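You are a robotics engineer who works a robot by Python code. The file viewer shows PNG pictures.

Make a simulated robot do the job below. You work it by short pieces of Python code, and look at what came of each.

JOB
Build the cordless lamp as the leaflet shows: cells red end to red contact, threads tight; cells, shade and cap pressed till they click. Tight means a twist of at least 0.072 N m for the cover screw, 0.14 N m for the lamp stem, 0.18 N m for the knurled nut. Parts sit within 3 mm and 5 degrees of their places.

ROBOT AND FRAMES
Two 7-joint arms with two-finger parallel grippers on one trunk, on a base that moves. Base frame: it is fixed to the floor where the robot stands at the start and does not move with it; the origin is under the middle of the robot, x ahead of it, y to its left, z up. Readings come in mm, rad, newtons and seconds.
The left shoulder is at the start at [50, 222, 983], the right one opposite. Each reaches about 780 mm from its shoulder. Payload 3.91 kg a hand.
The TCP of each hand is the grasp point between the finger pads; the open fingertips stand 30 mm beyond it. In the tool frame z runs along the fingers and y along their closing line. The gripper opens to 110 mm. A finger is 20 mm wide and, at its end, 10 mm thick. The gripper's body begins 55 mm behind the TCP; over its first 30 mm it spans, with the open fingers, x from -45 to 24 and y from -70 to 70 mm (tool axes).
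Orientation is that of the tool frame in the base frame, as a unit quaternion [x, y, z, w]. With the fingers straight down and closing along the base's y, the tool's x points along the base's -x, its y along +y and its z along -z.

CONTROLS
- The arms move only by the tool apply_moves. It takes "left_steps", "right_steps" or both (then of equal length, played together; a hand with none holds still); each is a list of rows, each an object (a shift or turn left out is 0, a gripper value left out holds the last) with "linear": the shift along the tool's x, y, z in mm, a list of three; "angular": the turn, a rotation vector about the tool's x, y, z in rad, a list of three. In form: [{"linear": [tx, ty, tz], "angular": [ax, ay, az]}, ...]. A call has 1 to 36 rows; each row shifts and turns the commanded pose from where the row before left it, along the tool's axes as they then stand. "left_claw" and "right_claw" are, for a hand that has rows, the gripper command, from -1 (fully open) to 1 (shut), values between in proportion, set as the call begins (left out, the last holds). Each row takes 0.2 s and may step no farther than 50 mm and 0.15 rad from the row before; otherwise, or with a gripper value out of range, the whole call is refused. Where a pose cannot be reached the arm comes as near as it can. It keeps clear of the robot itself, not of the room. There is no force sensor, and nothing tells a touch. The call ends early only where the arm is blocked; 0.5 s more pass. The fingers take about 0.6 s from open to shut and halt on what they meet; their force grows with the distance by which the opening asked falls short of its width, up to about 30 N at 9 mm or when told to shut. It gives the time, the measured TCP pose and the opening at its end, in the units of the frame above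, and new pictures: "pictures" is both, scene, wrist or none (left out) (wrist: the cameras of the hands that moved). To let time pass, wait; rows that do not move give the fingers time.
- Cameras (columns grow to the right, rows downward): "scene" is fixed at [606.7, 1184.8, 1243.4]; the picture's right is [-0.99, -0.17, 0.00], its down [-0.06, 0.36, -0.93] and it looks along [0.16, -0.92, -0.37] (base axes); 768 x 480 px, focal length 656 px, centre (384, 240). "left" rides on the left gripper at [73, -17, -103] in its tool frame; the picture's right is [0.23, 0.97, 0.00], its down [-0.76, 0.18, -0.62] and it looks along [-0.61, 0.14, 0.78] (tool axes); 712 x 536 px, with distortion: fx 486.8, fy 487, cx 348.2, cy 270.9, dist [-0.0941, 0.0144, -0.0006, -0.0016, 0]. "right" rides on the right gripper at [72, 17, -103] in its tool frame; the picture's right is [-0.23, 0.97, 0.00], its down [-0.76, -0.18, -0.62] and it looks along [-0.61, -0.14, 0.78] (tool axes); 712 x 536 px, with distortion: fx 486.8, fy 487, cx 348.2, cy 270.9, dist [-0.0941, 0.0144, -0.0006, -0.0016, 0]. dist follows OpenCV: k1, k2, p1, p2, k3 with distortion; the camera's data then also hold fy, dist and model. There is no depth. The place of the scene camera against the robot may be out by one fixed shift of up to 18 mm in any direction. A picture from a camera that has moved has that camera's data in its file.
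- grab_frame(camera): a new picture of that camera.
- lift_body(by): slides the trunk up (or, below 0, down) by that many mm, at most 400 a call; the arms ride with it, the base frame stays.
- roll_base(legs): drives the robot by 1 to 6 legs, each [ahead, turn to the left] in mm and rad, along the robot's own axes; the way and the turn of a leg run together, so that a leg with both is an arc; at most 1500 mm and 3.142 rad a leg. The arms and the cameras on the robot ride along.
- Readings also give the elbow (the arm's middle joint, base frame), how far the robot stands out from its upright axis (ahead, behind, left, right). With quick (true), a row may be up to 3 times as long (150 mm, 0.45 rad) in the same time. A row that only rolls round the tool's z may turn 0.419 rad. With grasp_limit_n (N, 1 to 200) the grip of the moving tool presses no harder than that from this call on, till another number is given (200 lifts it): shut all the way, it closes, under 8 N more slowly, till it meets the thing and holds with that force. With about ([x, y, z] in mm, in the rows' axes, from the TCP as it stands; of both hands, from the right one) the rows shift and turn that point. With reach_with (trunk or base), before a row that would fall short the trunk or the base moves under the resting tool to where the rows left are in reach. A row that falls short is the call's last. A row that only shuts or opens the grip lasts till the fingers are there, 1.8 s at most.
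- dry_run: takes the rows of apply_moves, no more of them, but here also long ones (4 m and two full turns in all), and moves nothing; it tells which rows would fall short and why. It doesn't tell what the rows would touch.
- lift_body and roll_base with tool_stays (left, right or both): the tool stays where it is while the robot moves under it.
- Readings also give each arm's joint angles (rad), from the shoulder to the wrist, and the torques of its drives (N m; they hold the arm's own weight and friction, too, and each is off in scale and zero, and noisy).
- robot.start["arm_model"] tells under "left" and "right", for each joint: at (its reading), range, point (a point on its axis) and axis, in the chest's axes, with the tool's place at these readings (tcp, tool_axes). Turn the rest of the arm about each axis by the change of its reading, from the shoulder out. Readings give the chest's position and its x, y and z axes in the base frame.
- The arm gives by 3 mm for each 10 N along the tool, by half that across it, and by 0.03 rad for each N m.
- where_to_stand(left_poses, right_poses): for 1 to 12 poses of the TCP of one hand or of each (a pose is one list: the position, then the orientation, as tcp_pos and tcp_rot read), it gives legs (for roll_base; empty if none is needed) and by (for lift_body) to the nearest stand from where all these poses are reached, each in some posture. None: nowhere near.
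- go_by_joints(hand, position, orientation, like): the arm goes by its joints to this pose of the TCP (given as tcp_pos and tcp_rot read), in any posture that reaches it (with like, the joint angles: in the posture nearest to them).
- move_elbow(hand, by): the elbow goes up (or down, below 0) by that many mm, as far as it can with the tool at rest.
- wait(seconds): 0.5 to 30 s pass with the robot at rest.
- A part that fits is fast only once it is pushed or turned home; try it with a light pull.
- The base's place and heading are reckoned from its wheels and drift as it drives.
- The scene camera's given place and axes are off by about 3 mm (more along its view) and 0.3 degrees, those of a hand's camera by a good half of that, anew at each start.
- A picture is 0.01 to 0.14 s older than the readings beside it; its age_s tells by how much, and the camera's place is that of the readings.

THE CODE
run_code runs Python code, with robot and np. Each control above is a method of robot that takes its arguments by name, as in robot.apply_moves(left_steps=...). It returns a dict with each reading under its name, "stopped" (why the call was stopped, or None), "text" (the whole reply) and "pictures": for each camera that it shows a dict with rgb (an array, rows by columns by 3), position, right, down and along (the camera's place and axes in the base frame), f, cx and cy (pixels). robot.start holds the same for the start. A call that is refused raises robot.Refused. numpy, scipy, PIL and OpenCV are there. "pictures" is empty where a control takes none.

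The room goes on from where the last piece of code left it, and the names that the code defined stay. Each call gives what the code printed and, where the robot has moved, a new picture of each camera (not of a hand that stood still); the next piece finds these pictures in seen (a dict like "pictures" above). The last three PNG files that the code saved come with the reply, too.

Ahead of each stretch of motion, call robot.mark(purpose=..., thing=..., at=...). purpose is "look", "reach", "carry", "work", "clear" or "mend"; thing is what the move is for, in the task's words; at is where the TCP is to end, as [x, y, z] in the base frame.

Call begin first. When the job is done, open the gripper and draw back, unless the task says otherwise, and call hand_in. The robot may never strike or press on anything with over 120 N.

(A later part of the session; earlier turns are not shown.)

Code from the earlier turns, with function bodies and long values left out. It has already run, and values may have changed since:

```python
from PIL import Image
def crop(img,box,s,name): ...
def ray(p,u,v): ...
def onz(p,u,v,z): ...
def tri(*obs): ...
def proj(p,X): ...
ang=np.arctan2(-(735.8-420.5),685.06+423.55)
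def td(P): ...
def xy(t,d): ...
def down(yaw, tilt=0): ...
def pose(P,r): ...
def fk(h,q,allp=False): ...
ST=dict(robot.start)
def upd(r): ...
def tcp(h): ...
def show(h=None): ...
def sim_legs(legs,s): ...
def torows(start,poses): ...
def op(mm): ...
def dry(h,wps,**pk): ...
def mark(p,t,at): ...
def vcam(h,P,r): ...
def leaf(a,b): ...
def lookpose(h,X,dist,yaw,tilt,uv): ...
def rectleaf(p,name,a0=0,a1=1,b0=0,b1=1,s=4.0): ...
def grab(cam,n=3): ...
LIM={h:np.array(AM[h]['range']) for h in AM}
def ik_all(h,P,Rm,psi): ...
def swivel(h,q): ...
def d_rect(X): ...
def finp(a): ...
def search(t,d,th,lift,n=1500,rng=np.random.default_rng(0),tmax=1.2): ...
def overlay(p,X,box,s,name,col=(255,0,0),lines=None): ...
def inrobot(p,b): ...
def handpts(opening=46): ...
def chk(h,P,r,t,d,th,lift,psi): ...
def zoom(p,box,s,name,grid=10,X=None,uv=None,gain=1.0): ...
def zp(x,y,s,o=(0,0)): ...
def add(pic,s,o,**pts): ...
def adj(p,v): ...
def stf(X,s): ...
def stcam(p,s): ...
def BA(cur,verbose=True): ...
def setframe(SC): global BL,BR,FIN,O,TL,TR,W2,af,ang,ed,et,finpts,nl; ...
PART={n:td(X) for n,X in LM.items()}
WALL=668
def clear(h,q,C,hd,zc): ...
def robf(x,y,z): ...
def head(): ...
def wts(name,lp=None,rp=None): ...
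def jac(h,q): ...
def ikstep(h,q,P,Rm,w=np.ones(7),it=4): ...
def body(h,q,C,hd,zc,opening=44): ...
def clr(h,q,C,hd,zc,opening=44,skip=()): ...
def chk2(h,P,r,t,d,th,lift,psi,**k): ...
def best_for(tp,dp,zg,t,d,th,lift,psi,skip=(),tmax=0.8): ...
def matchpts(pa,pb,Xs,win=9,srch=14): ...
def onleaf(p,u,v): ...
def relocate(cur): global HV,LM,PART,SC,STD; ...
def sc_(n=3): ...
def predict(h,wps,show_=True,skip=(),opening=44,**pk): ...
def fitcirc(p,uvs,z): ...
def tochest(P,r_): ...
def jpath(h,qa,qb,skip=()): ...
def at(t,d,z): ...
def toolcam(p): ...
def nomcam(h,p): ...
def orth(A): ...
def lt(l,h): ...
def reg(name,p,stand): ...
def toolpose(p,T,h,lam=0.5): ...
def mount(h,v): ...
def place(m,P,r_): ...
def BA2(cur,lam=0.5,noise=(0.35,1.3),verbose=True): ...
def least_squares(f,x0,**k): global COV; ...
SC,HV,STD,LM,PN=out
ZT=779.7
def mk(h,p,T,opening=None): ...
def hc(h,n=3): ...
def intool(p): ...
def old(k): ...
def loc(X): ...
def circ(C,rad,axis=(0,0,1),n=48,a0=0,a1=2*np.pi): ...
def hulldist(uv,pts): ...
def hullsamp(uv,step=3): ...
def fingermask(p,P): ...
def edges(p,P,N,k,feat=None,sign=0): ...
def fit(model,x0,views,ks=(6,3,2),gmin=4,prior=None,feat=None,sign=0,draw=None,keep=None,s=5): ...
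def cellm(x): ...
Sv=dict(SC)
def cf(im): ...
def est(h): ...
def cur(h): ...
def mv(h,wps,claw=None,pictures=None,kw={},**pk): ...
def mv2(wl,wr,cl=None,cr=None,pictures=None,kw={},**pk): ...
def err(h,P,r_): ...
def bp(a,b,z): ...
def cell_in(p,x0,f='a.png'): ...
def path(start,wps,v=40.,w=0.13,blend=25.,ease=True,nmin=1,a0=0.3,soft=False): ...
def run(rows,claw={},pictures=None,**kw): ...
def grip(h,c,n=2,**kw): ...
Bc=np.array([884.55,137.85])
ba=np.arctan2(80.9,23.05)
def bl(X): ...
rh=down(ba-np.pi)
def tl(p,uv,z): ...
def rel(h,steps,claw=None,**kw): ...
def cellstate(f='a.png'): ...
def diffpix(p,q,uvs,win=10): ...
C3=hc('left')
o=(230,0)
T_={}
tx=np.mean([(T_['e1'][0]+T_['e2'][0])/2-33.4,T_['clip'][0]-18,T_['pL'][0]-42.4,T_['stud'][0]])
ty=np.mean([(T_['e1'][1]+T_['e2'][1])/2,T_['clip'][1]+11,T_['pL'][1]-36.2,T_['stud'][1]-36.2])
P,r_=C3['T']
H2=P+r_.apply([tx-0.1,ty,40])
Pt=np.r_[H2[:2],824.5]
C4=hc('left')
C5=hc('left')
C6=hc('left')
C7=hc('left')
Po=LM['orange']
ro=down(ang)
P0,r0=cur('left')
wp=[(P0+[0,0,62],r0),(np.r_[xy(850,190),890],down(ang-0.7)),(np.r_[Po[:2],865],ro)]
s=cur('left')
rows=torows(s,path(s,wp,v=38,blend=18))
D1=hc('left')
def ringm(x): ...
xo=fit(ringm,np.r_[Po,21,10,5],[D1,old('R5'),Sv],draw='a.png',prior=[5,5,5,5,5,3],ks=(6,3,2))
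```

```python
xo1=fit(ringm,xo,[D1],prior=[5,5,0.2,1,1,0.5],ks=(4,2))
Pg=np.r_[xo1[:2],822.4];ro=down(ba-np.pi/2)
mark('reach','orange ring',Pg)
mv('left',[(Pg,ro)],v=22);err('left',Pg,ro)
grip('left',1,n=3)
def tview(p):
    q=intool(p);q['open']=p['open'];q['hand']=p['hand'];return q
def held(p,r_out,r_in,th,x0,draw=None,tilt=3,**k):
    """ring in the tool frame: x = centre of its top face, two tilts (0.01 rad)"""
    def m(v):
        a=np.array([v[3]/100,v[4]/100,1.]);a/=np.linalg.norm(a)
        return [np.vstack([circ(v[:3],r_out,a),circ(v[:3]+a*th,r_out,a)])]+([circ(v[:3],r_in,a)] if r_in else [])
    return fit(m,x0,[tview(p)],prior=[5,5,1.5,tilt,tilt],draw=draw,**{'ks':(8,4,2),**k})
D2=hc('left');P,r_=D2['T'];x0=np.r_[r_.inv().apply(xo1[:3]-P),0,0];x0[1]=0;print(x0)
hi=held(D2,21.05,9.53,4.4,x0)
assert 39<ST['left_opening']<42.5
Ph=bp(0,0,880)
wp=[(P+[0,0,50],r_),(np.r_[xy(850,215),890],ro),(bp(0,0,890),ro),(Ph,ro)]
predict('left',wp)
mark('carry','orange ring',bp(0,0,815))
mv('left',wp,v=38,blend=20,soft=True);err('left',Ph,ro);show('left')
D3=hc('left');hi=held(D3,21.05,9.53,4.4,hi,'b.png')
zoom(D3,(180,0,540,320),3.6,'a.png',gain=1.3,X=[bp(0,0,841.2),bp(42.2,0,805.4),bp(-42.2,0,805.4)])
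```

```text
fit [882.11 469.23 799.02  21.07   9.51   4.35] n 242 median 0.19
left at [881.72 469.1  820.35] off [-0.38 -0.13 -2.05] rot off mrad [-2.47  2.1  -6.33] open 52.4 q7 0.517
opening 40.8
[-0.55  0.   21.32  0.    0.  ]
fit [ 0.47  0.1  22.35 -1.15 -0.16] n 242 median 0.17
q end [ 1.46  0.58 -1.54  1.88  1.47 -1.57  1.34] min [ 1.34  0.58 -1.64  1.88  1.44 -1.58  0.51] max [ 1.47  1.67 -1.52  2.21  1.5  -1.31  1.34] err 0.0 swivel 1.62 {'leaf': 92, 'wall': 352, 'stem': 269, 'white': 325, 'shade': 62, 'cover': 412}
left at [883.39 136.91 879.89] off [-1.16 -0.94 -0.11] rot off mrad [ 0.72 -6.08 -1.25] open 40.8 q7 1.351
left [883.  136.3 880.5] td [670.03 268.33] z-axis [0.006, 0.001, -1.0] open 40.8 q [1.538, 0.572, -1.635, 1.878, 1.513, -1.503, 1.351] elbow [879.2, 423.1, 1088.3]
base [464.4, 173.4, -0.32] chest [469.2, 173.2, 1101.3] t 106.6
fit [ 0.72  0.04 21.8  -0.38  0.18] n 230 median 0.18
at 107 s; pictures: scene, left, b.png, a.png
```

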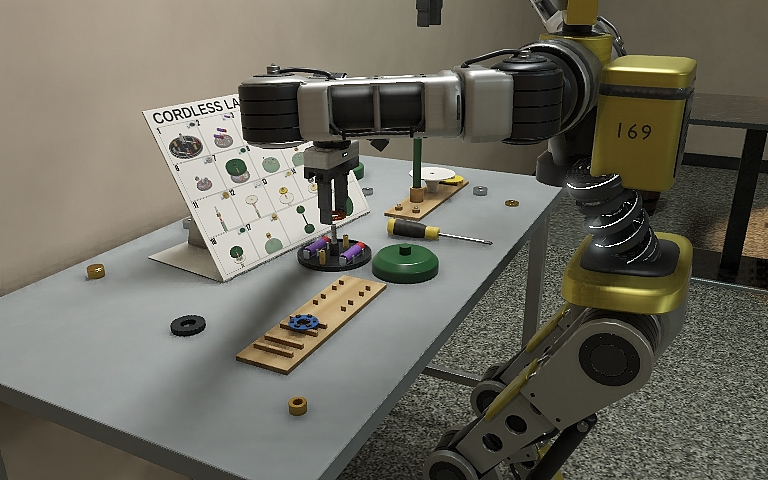

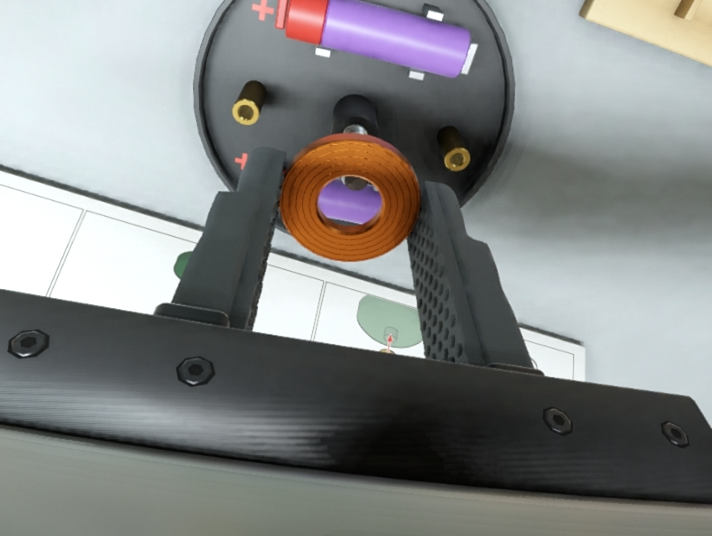

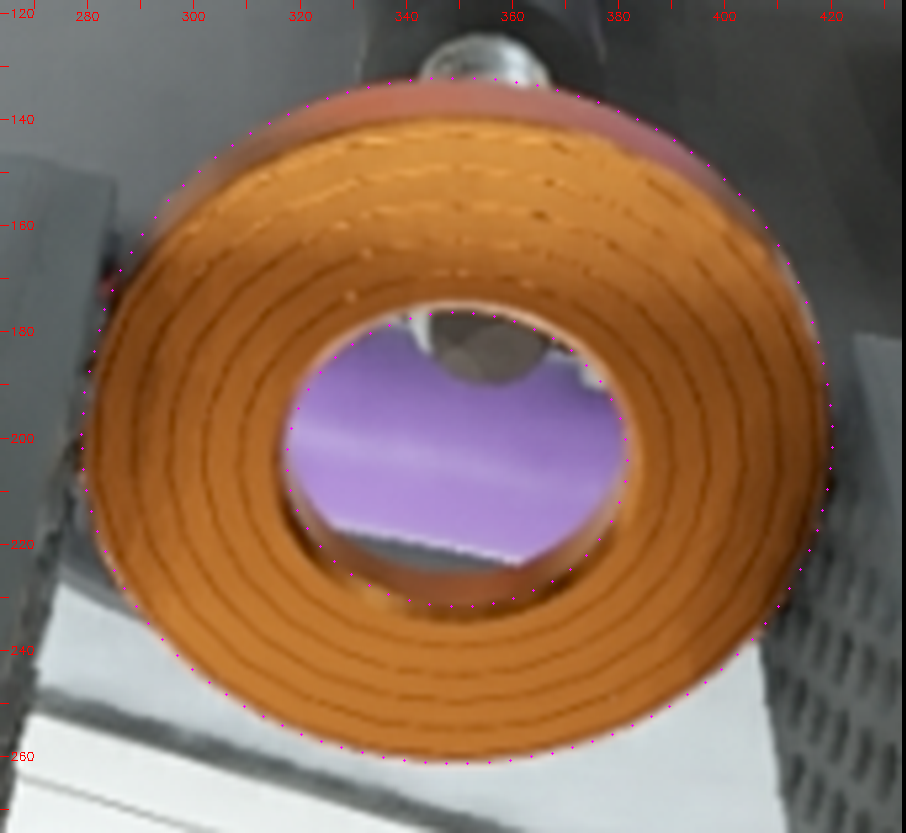

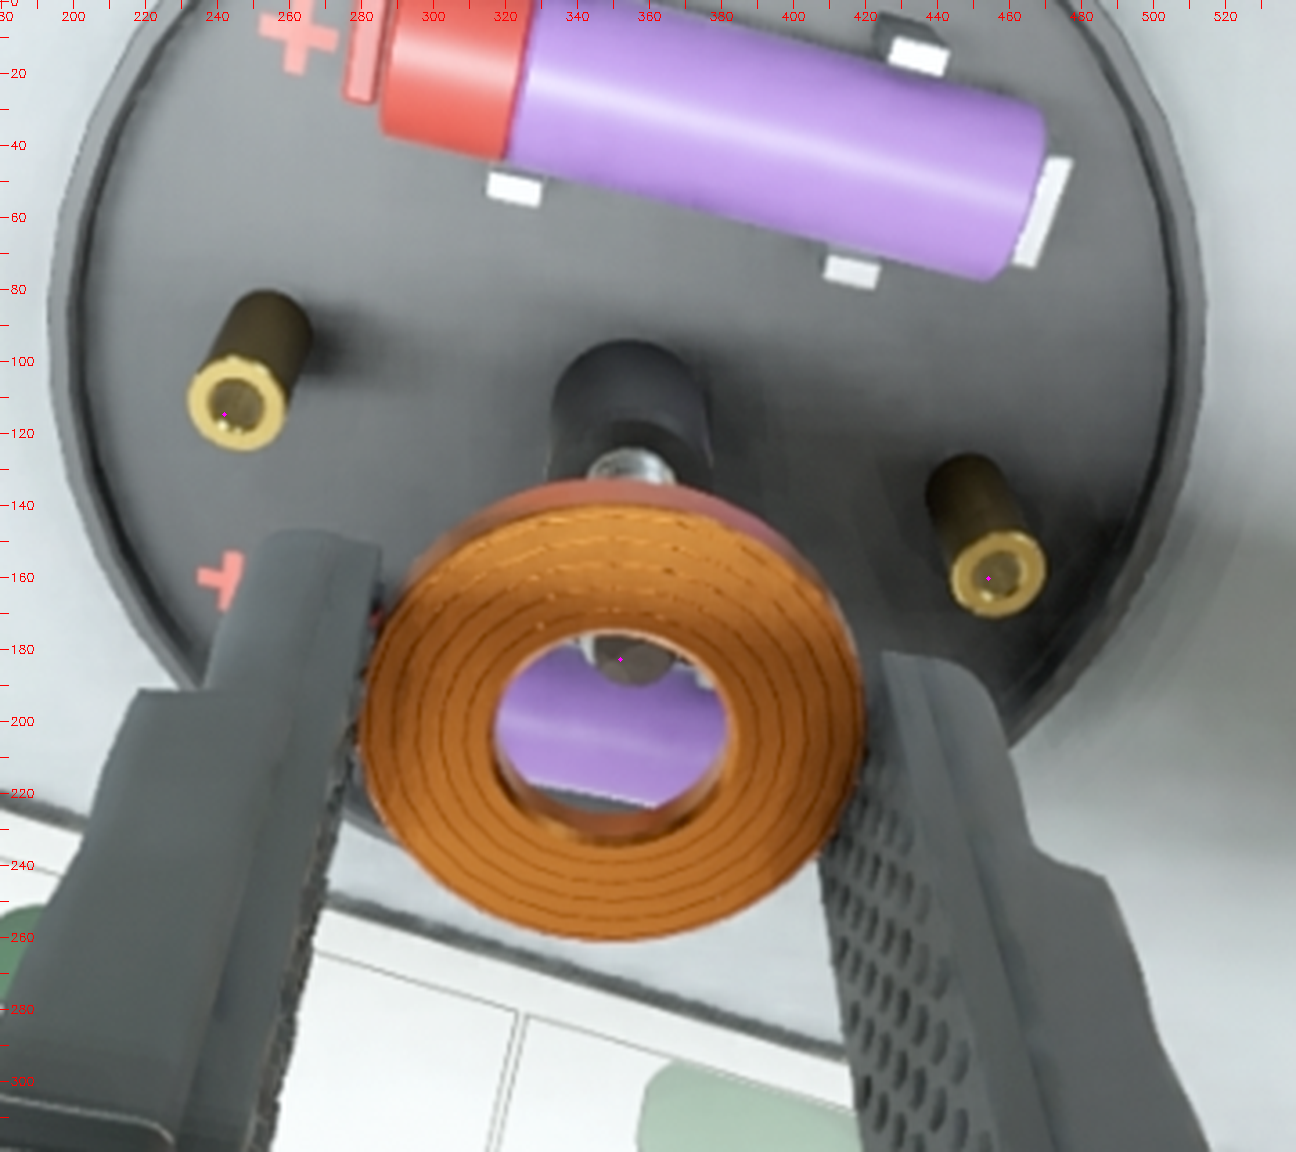

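```python
def setbase(p,uvR,uvL,z=805.4):
    global Bc,ba
    a,b=onz(p,*uvR,z),onz(p,*uvL,z);Bc=(a+b)[:2]/2;ba=np.arctan2(*(b-a)[1::-1]);print('base',Bc,ba,'span',np.linalg.norm(b-a))
o=(180,0);setbase(D3,zp(236,403,3.6,o),zp(998,574,3.6,o));print(onz(D3,*zp(632,648,3.6,o),841.2))
ro=down(ba-np.pi/2)
def tcp_for(X,r_,inh): return np.array(X)-r_.apply(inh)
Pt=tcp_for(bp(0,0,792.5),ro,[0.6,0.05,22])
mv('left',[(Pt+[0,0,45],ro),(Pt+[0,0,22],ro)],v=14,blend=4);err('left',Pt+[0,0,22],ro)
D4=hc('left');o=(180,0);zoom(D4,(160,0,560,320),3.6,'a.png',gain=1.3,X=[bp(0,0,841.2),bp(42.2,0,805.4),bp(-42.2,0,805.4)])
```

```text
base [883.76 139.16] 1.2846440723365746 span 84.23485767245216
[883.52 138.99 841.2 ]
left at [884.88 139.28 836.03] off [ 0.56  0.34 -0.47] rot off mrad [-0.9   3.97 -1.3 ] open 40.8 q7 1.321
at 108 s; pictures: scene, left, a.png
```

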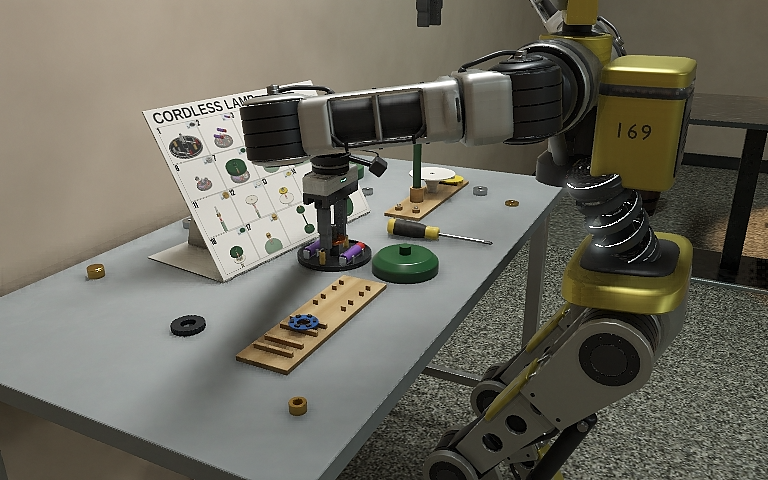

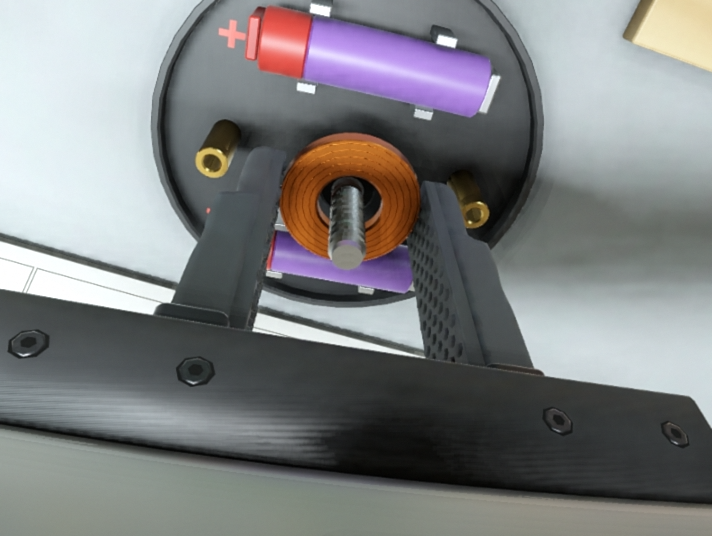

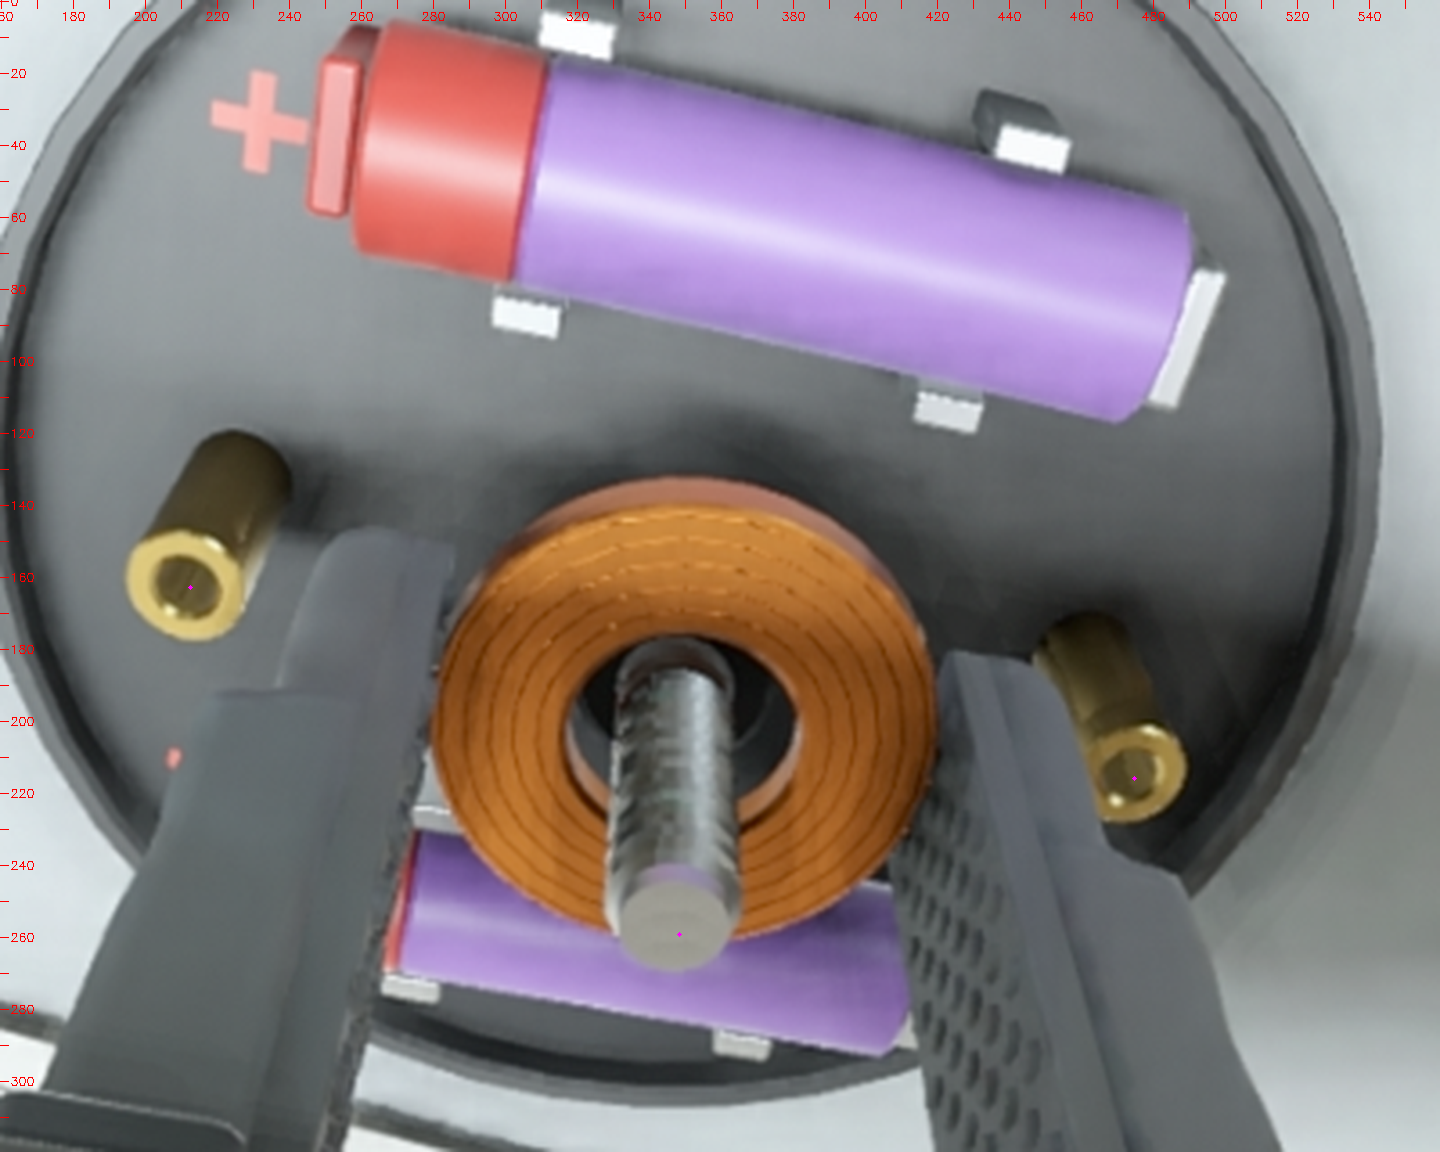

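```python
o=(160,0);setbase(D4,zp(186,586,3.6,o),zp(1128,773,3.6,o))
Pt=tcp_for(bp(0,0,792.7),ro,[0.6,0.05,22])
mv('left',[(Pt+[0,0,16],ro),(Pt,ro)],v=7,blend=2);err('left',Pt,ro)
D5=hc('left');hi2=held(D5,21.05,9.53,4.4,hi)
assert abs(hi2[2]-hi[2])<1.5 and D5['T'][0][2]<Pt[2]+2.5
mark('clear','orange ring',Pt+[0,0,70])
grip('left',op(47),n=1)
D6=hc('left');xo=fit(ringm,np.r_[Bc,787.1,21.05,9.53,4.4],[D6],prior=[5,5,5,.1,.1,.1],ks=(8,4,2),draw='a.png')
```

```text
base [883.4 138.7] 1.288864696901336 span 83.96656670540854
left at [884.7  138.9  815.47] off [0.74 0.42 0.77] rot off mrad [ 0.08 -4.87 -1.12] open 40.8 q7 1.326
fit [ 0.57  0.02 21.94 -2.63  0.25] n 216 median 0.38
opening 46.6
fit [884.   139.53 788.47  21.05  10.29   4.4 ] n 270 median 0.2
at 110 s; pictures: scene, left, a.png
```

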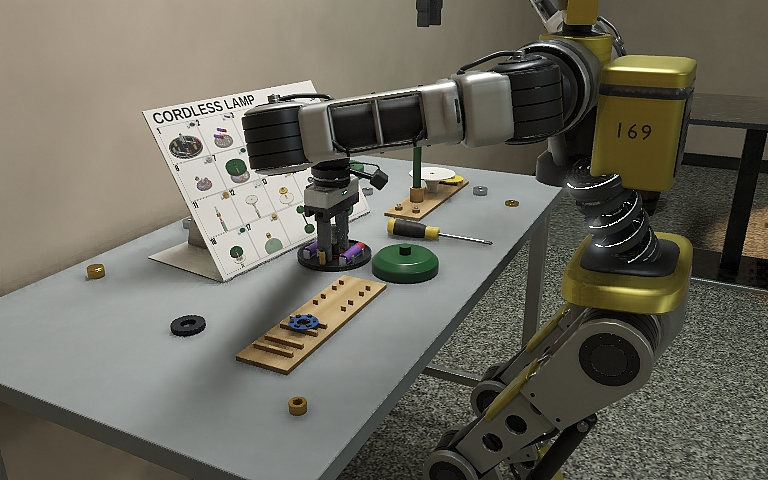

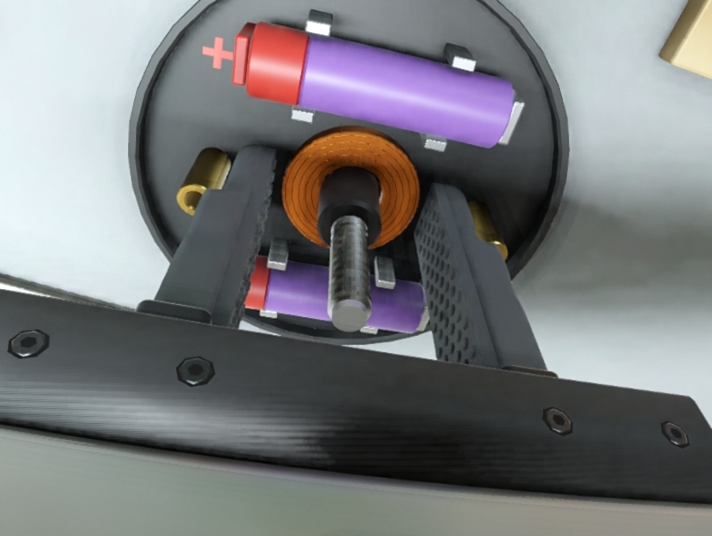

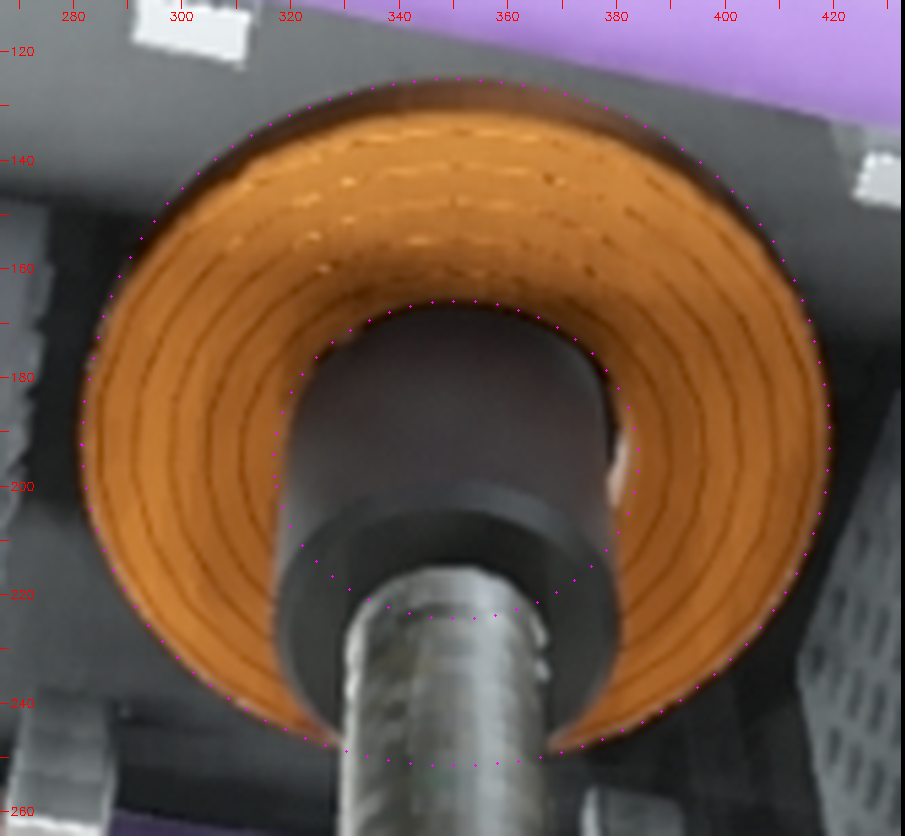

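```python
OBST={'stem':(*PART['stemtop'],8,1016),'white':(*PART['white'],42,833),'shade':(*PART['shadetop'],58,826),'cover':(220,529,68,835),'nut':(*PART['nut'],14,795),'base':(*td(Bc),6,843)}
print(td(ST['chest position']),ST['chest position'][2],ST['right_joint angles'])
Sp=np.r_[LM['spacer'][:2],ZT]
for yaw,tl_ in((0.6,0.3),(0.6,0.45),(0.9,0.45),(0.75,0.55),(0.9,0.6)):
    rs=down(ang+yaw,tl_);Pg=Sp+[0,0,6]-rs.apply([0,0,26]);print(yaw,tl_)
    predict('right',[(np.r_[xy(360,400),1110],down(ang+yaw*0.7,tl_*0.7)),(Pg-rs.apply([0,0,60])+[0,0,60],rs),(Pg-rs.apply([0,0,50]),rs),(Pg,rs)],skip=('nut','cover'))
```

```text
[ 580.1  -137.26] 1101.3 [2.363, 0.606, -1.569, 1.745, -0.829, 1.876, -1.901]
0.6 0.3
q end [ 1.68  0.64 -1.39  1.38 -1.58  1.57 -2.99] min [ 1.68  0.62 -1.67  1.29 -1.58  1.54 -2.99] max [ 2.34  0.7  -1.39  1.74 -0.87  1.87 -1.96] err 223.4 swivel 1.71 {'leaf': 24, 'wall': 200, 'stem': 91, 'white': 219, 'shade': 347, 'base': 315}
0.6 0.45
q end [ 1.58  0.7  -1.37  1.44 -1.66  1.34 -3.  ] min [ 1.58  0.62 -1.67  1.41 -1.66  1.27 -3.  ] max [ 2.34  0.82 -1.37  1.74 -0.87  1.87 -1.95] err 193.2 swivel 1.72 {'leaf': 0, 'wall': 190, 'stem': 63, 'white': 204, 'shade': 350, 'base': 311}
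0.9 0.45
q end [ 1.74  0.72 -1.2   1.69 -1.5   1.74 -2.98] min [ 1.74  0.62 -1.59  1.42 -1.5   1.61 -2.98] max [ 2.34  0.75 -1.2   1.74 -0.87  1.87 -1.97] err 331.4 swivel 1.81 {'leaf': 87, 'wall': 247, 'stem': 112, 'white': 267, 'shade': 335, 'base': 319}
0.75 0.55
q end [ 1.67  0.78 -1.23  1.64 -1.58  1.56 -3.  ] min [ 1.67  0.62 -1.61  1.45 -1.59  1.47 -3.  ] max [ 2.34  0.79 -1.23  1.74 -0.87  1.87 -1.96] err 286.7 swivel 1.81 {'leaf': 61, 'wall': 225, 'stem': 107, 'white': 253, 'shade': 350, 'base': 327}
0.9 0.6
q end [ 1.74  0.78 -1.2   1.75 -1.51  1.64 -2.97] min [ 1.74  0.63 -1.58  1.5  -1.51  1.52 -2.97] max [ 2.34  0.79 -1.2   1.75 -0.88  1.87 -1.97] err 333.6 swivel 1.81 {'leaf': 85, 'wall': 248, 'stem': 112, 'white': 273, 'shade': 337, 'base': 320}
at 110 s; pictures: none, as the robot has not moved
```

```python
import inspect
print(tcp('left'), tcp('right'))
print(ST.keys())
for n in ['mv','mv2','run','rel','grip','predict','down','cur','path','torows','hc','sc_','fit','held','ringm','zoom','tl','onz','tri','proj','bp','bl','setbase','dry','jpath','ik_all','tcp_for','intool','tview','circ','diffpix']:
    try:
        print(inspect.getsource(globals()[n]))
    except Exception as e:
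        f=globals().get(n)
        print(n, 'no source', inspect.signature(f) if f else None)
```

```text
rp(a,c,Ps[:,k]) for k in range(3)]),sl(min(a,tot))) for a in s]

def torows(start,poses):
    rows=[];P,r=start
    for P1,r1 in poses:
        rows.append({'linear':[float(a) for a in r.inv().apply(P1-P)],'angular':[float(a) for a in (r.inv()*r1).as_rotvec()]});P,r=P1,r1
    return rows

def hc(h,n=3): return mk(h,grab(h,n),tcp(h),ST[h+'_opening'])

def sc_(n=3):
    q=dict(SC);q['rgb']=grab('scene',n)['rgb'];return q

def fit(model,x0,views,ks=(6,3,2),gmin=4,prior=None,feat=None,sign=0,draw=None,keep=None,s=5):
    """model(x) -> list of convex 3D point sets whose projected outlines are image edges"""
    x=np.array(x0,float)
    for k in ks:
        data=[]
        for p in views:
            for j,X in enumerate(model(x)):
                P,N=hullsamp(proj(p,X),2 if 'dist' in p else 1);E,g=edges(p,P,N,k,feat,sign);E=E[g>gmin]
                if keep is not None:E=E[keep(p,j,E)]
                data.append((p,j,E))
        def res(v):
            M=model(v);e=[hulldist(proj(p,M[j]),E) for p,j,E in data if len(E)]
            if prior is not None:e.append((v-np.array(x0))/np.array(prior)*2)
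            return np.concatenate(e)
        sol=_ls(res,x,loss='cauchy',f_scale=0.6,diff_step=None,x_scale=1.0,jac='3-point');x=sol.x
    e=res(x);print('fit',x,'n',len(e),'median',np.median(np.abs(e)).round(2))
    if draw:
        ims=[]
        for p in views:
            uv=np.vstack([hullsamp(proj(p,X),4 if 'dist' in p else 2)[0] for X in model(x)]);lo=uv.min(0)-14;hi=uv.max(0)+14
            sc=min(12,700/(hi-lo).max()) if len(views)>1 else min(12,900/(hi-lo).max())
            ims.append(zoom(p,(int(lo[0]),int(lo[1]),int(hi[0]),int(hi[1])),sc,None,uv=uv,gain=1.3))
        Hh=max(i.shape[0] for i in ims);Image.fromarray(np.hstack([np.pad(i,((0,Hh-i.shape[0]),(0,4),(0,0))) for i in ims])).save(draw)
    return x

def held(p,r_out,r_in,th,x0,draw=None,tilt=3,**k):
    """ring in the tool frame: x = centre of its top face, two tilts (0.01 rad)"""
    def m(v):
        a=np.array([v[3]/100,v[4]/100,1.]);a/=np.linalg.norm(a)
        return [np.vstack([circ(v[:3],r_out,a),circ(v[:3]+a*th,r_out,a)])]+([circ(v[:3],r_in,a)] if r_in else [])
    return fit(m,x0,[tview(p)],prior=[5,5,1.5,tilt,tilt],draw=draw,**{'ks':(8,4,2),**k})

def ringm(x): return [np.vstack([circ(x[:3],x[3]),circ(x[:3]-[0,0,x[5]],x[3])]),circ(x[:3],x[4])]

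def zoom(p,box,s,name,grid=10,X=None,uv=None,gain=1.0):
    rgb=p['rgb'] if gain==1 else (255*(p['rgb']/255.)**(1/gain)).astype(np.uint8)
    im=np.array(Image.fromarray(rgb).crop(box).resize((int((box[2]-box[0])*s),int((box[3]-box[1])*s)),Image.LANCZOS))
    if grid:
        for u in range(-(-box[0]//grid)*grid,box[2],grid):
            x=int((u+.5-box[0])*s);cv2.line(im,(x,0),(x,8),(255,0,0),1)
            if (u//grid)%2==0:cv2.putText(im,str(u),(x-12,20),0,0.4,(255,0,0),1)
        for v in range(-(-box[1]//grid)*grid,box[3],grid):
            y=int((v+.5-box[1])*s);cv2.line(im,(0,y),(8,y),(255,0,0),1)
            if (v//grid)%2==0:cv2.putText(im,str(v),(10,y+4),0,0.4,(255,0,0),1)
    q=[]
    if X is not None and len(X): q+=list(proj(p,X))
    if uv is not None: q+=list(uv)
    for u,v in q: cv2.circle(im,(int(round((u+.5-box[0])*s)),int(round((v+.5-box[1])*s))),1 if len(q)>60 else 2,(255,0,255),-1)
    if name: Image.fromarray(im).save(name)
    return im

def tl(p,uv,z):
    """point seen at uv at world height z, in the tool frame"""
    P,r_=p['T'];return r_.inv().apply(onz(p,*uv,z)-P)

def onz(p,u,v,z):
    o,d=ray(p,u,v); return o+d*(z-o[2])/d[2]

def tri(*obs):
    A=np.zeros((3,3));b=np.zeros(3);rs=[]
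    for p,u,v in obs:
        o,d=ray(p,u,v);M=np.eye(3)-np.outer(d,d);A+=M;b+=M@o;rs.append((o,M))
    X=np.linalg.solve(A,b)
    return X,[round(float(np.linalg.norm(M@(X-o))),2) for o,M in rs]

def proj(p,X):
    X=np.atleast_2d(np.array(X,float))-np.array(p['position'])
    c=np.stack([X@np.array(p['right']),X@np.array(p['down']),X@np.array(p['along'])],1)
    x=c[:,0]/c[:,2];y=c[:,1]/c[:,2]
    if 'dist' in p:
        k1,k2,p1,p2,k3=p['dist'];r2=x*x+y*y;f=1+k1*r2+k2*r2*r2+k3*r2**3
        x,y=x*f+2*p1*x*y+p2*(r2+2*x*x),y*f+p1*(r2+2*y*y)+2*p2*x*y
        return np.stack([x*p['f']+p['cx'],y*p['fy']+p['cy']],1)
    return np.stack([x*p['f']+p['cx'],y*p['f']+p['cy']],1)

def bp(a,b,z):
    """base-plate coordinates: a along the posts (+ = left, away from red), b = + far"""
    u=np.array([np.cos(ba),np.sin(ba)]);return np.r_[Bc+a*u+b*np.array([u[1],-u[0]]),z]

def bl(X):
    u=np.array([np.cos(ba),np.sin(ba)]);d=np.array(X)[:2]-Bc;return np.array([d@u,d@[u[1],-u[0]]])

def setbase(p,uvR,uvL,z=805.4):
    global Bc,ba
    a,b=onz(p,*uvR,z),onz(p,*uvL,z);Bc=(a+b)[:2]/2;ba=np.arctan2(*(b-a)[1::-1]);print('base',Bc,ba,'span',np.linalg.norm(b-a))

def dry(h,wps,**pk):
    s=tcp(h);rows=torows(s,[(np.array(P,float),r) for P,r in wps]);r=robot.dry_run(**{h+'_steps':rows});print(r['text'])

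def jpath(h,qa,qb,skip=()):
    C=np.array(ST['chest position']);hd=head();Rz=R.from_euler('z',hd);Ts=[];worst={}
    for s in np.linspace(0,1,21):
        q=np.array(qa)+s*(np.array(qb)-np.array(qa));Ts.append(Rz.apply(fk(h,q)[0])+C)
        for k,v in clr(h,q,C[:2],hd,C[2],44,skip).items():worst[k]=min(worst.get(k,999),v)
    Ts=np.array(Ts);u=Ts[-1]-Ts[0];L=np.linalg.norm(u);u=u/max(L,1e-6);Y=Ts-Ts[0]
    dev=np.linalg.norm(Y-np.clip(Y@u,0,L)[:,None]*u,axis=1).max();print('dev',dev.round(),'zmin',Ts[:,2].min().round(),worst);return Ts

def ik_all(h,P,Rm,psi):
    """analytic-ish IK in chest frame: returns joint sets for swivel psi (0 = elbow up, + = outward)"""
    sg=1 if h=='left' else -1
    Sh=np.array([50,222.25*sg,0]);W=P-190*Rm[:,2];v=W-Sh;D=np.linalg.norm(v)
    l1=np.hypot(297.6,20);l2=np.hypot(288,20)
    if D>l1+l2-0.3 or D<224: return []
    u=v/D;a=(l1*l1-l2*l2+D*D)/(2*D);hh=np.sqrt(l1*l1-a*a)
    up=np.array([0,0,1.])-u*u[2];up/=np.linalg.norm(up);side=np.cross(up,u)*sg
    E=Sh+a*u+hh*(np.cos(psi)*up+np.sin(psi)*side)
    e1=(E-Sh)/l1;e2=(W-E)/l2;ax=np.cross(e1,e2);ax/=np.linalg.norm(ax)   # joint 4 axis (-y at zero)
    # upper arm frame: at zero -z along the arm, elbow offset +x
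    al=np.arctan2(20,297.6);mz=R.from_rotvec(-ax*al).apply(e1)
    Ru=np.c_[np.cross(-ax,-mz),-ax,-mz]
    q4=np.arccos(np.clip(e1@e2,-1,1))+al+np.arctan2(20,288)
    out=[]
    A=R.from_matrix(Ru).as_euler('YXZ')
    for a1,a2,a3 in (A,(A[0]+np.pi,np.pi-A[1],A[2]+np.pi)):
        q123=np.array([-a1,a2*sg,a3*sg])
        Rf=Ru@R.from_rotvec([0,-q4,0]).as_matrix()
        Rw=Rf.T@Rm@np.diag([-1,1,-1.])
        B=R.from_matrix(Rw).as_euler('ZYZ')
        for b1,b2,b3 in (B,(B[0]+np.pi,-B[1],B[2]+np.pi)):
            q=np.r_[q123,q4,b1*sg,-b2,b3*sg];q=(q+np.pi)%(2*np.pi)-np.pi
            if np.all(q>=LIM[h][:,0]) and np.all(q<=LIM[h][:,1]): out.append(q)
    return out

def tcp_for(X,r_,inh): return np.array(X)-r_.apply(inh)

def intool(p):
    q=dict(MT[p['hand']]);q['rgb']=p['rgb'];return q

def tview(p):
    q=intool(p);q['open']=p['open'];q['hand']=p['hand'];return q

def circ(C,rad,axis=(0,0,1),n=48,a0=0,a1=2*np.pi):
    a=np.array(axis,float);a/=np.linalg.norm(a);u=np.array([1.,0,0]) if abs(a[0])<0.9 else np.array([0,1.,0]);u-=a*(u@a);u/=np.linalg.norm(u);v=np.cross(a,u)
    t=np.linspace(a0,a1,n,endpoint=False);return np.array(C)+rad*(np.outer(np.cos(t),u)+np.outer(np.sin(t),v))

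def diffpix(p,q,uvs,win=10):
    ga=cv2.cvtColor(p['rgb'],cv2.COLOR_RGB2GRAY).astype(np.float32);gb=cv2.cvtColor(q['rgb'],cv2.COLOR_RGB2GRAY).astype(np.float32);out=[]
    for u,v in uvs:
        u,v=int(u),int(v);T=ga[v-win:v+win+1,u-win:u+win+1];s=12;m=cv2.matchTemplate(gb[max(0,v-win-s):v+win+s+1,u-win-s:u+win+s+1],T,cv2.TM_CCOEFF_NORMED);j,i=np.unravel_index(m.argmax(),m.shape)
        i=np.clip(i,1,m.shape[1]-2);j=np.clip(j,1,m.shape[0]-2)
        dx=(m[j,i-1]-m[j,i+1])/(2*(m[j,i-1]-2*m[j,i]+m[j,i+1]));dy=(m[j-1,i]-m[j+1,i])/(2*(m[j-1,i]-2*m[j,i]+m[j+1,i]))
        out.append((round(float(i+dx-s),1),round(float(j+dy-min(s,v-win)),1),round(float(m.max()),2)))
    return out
at 110 s; pictures: none, as the robot has not moved
```

```python
print(tcp('left'), tcp('right'))
print(list(ST.keys()))
```

```text
(array([884.8, 139.3, 815.8]), Rotation.from_matrix(array([[-0.96,  0.28,  0.  ],
                            [ 0.28,  0.96,  0.  ],
                            [-0.  ,  0.  , -1.  ]]))) (array([ 740.2,  -46.2, 1193.1]), Rotation.from_matrix(array([[-0.96,  0.3 ,  0.  ],
                            [ 0.3 ,  0.96, -0.  ],
                            [-0.  , -0.  , -1.  ]])))
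['stopped', 'text', 'clock', 'left_tcp_pos', 'left_tcp_rot', 'left_opening', 'left_joint angles', 'left_joint torques', 'left_elbow', 'right_tcp_pos', 'right_tcp_rot', 'right_opening', 'right_joint angles', 'right_joint torques', 'right_elbow', 'trunk travel left (down, up)', 'robot x, y, heading', 'stands out', 'chest position', 'chest axes', 'pictures', 'arm_model', "right joints allow a turn about the tool's z of", "left joints allow a turn about the tool's z of", 'stopped in leg 2', 'stopped in leg 1', 'left hand out of reach, approached as far as the arm can']
at 110 s; pictures: none, as the robot has not moved
```

```python
show()
S=sc_();pl=hc('left');pr=hc('right')
Image.fromarray(S['rgb']).resize((1536,960),Image.LANCZOS).save('s.png')
Image.fromarray(np.hstack([pl['rgb'],pr['rgb']])).save('h.png')
print({k:np.r_[td(v),v[2]].round(1).tolist() for k,v in LM.items()})
print(OBST, WALL, LIM)
```

```text
left [884.8 139.3 815.8] td [673.43 269.13] z-axis [0.004, 0.001, -1.0] open 46.6 q [1.414, 0.562, -1.702, 1.831, 1.379, -1.401, 1.326] elbow [876.8, 420.1, 1057.2]
right [ 740.2  -46.2 1193.1] td [452.92 187.33] z-axis [0.001, -0.004, -1.0] open 43.8 q [2.363, 0.606, -1.569, 1.745, -0.829, 1.876, -1.901] elbow [571.8, -255.6, 1284.6]
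base [464.5, 173.4, -0.32] chest [469.2, 173.1, 1101.3] t 110.2
{'b1fl': [1026.5, 206.3, 785.4], 'b1fr': [746.8, 207.6, 786.5], 'b1nl': [1026.0, 127.1, 784.7], 'b1nr': [746.4, 128.8, 785.0], 'b2f': [435.1, 288.9, 784.9], 'b2n': [435.7, 209.0, 786.6], 'b2nr': [136.9, 210.3, 785.8], 'blue': [925.8, 167.1, 795.3], 'c40': [1013.9, 428.2, 795.5], 'c50': [1013.5, 406.0, 796.4], 'c60': [977.4, 427.3, 799.1], 'cap': [919.5, 583.3, 794.4], 'fa': [497.7, 348.9, 815.2], 'hole': [521.6, 221.4, 811.3], 'lfBL': [838.3, 376.0, 788.3], 'nut': [315.1, 392.1, 791.5], 'orange': [986.1, 166.6, 798.4], 'p13': [634.0, 400.0, 875.0], 'p14': [553.8, 391.9, 876.2], 'p15': [473.6, 381.3, 874.8], 'pL0': [1038.1, 453.0, 805.1], 'pR0': [953.9, 453.8, 805.6], 'plus0': [953.2, 486.7, 782.6], 'ring': [988.4, 321.2, 785.8], 'scr1': [406.3, 229.2, 798.7], 'scr2': [405.4, 269.7, 796.4], 'shadetop': [668.0, 132.9, 823.6], 'sleeve': [1079.4, 74.5, 790.2], 'spacer': [360.3, 490.4, 793.8], 'stemtop': [335.8, 260.2, 1015.2], 'stud0': [995.8, 453.0, 841.4], 'tabc': [1194.9, -3.3, 777.8], 'tip': [496.9, 32.5, 784.7], 'w1': [201.9, 158.9, 794.1], 'washer': [245.0, 70.7, 784.9], 'white': [260.8, 254.8, 832.0], 'yellow': [173.8, 242.4, 809.1]}
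{'stem': (np.float64(335.817335705454), np.float64(260.1658011589864), 8, 1016), 'white': (np.float64(260.83164042655994), np.float64(254.7653358770667), 42, 833), 'shade': (np.float64(668.0379014923345), np.float64(132.9053200425396), 58, 826), 'cover': (220, 529, 68, 835), 'nut': (np.float64(315.1487617964622), np.float64(392.1375911272541), 14, 795), 'base': (np.float64(672.4379988996656), np.float64(267.98179058178965), 6, 843)} 668 {'left': array([[-1.15,  2.97],
       [-0.4 ,  2.57],
       [-2.57,  2.57],
       [ 0.03,  2.51],
       [-2.86,  2.86],
       [-2.01,  2.01],
       [-3.  ,  3.  ]]), 'right': array([[-1.15,  2.97],
       [-0.4 ,  2.57],
       [-2.57,  2.57],
       [ 0.03,  2.51],
       [-2.86,  2.86],
       [-2.01,  2.01],
       [-3.  ,  3.  ]])}
at 110 s; pictures: s.png, h.png
```

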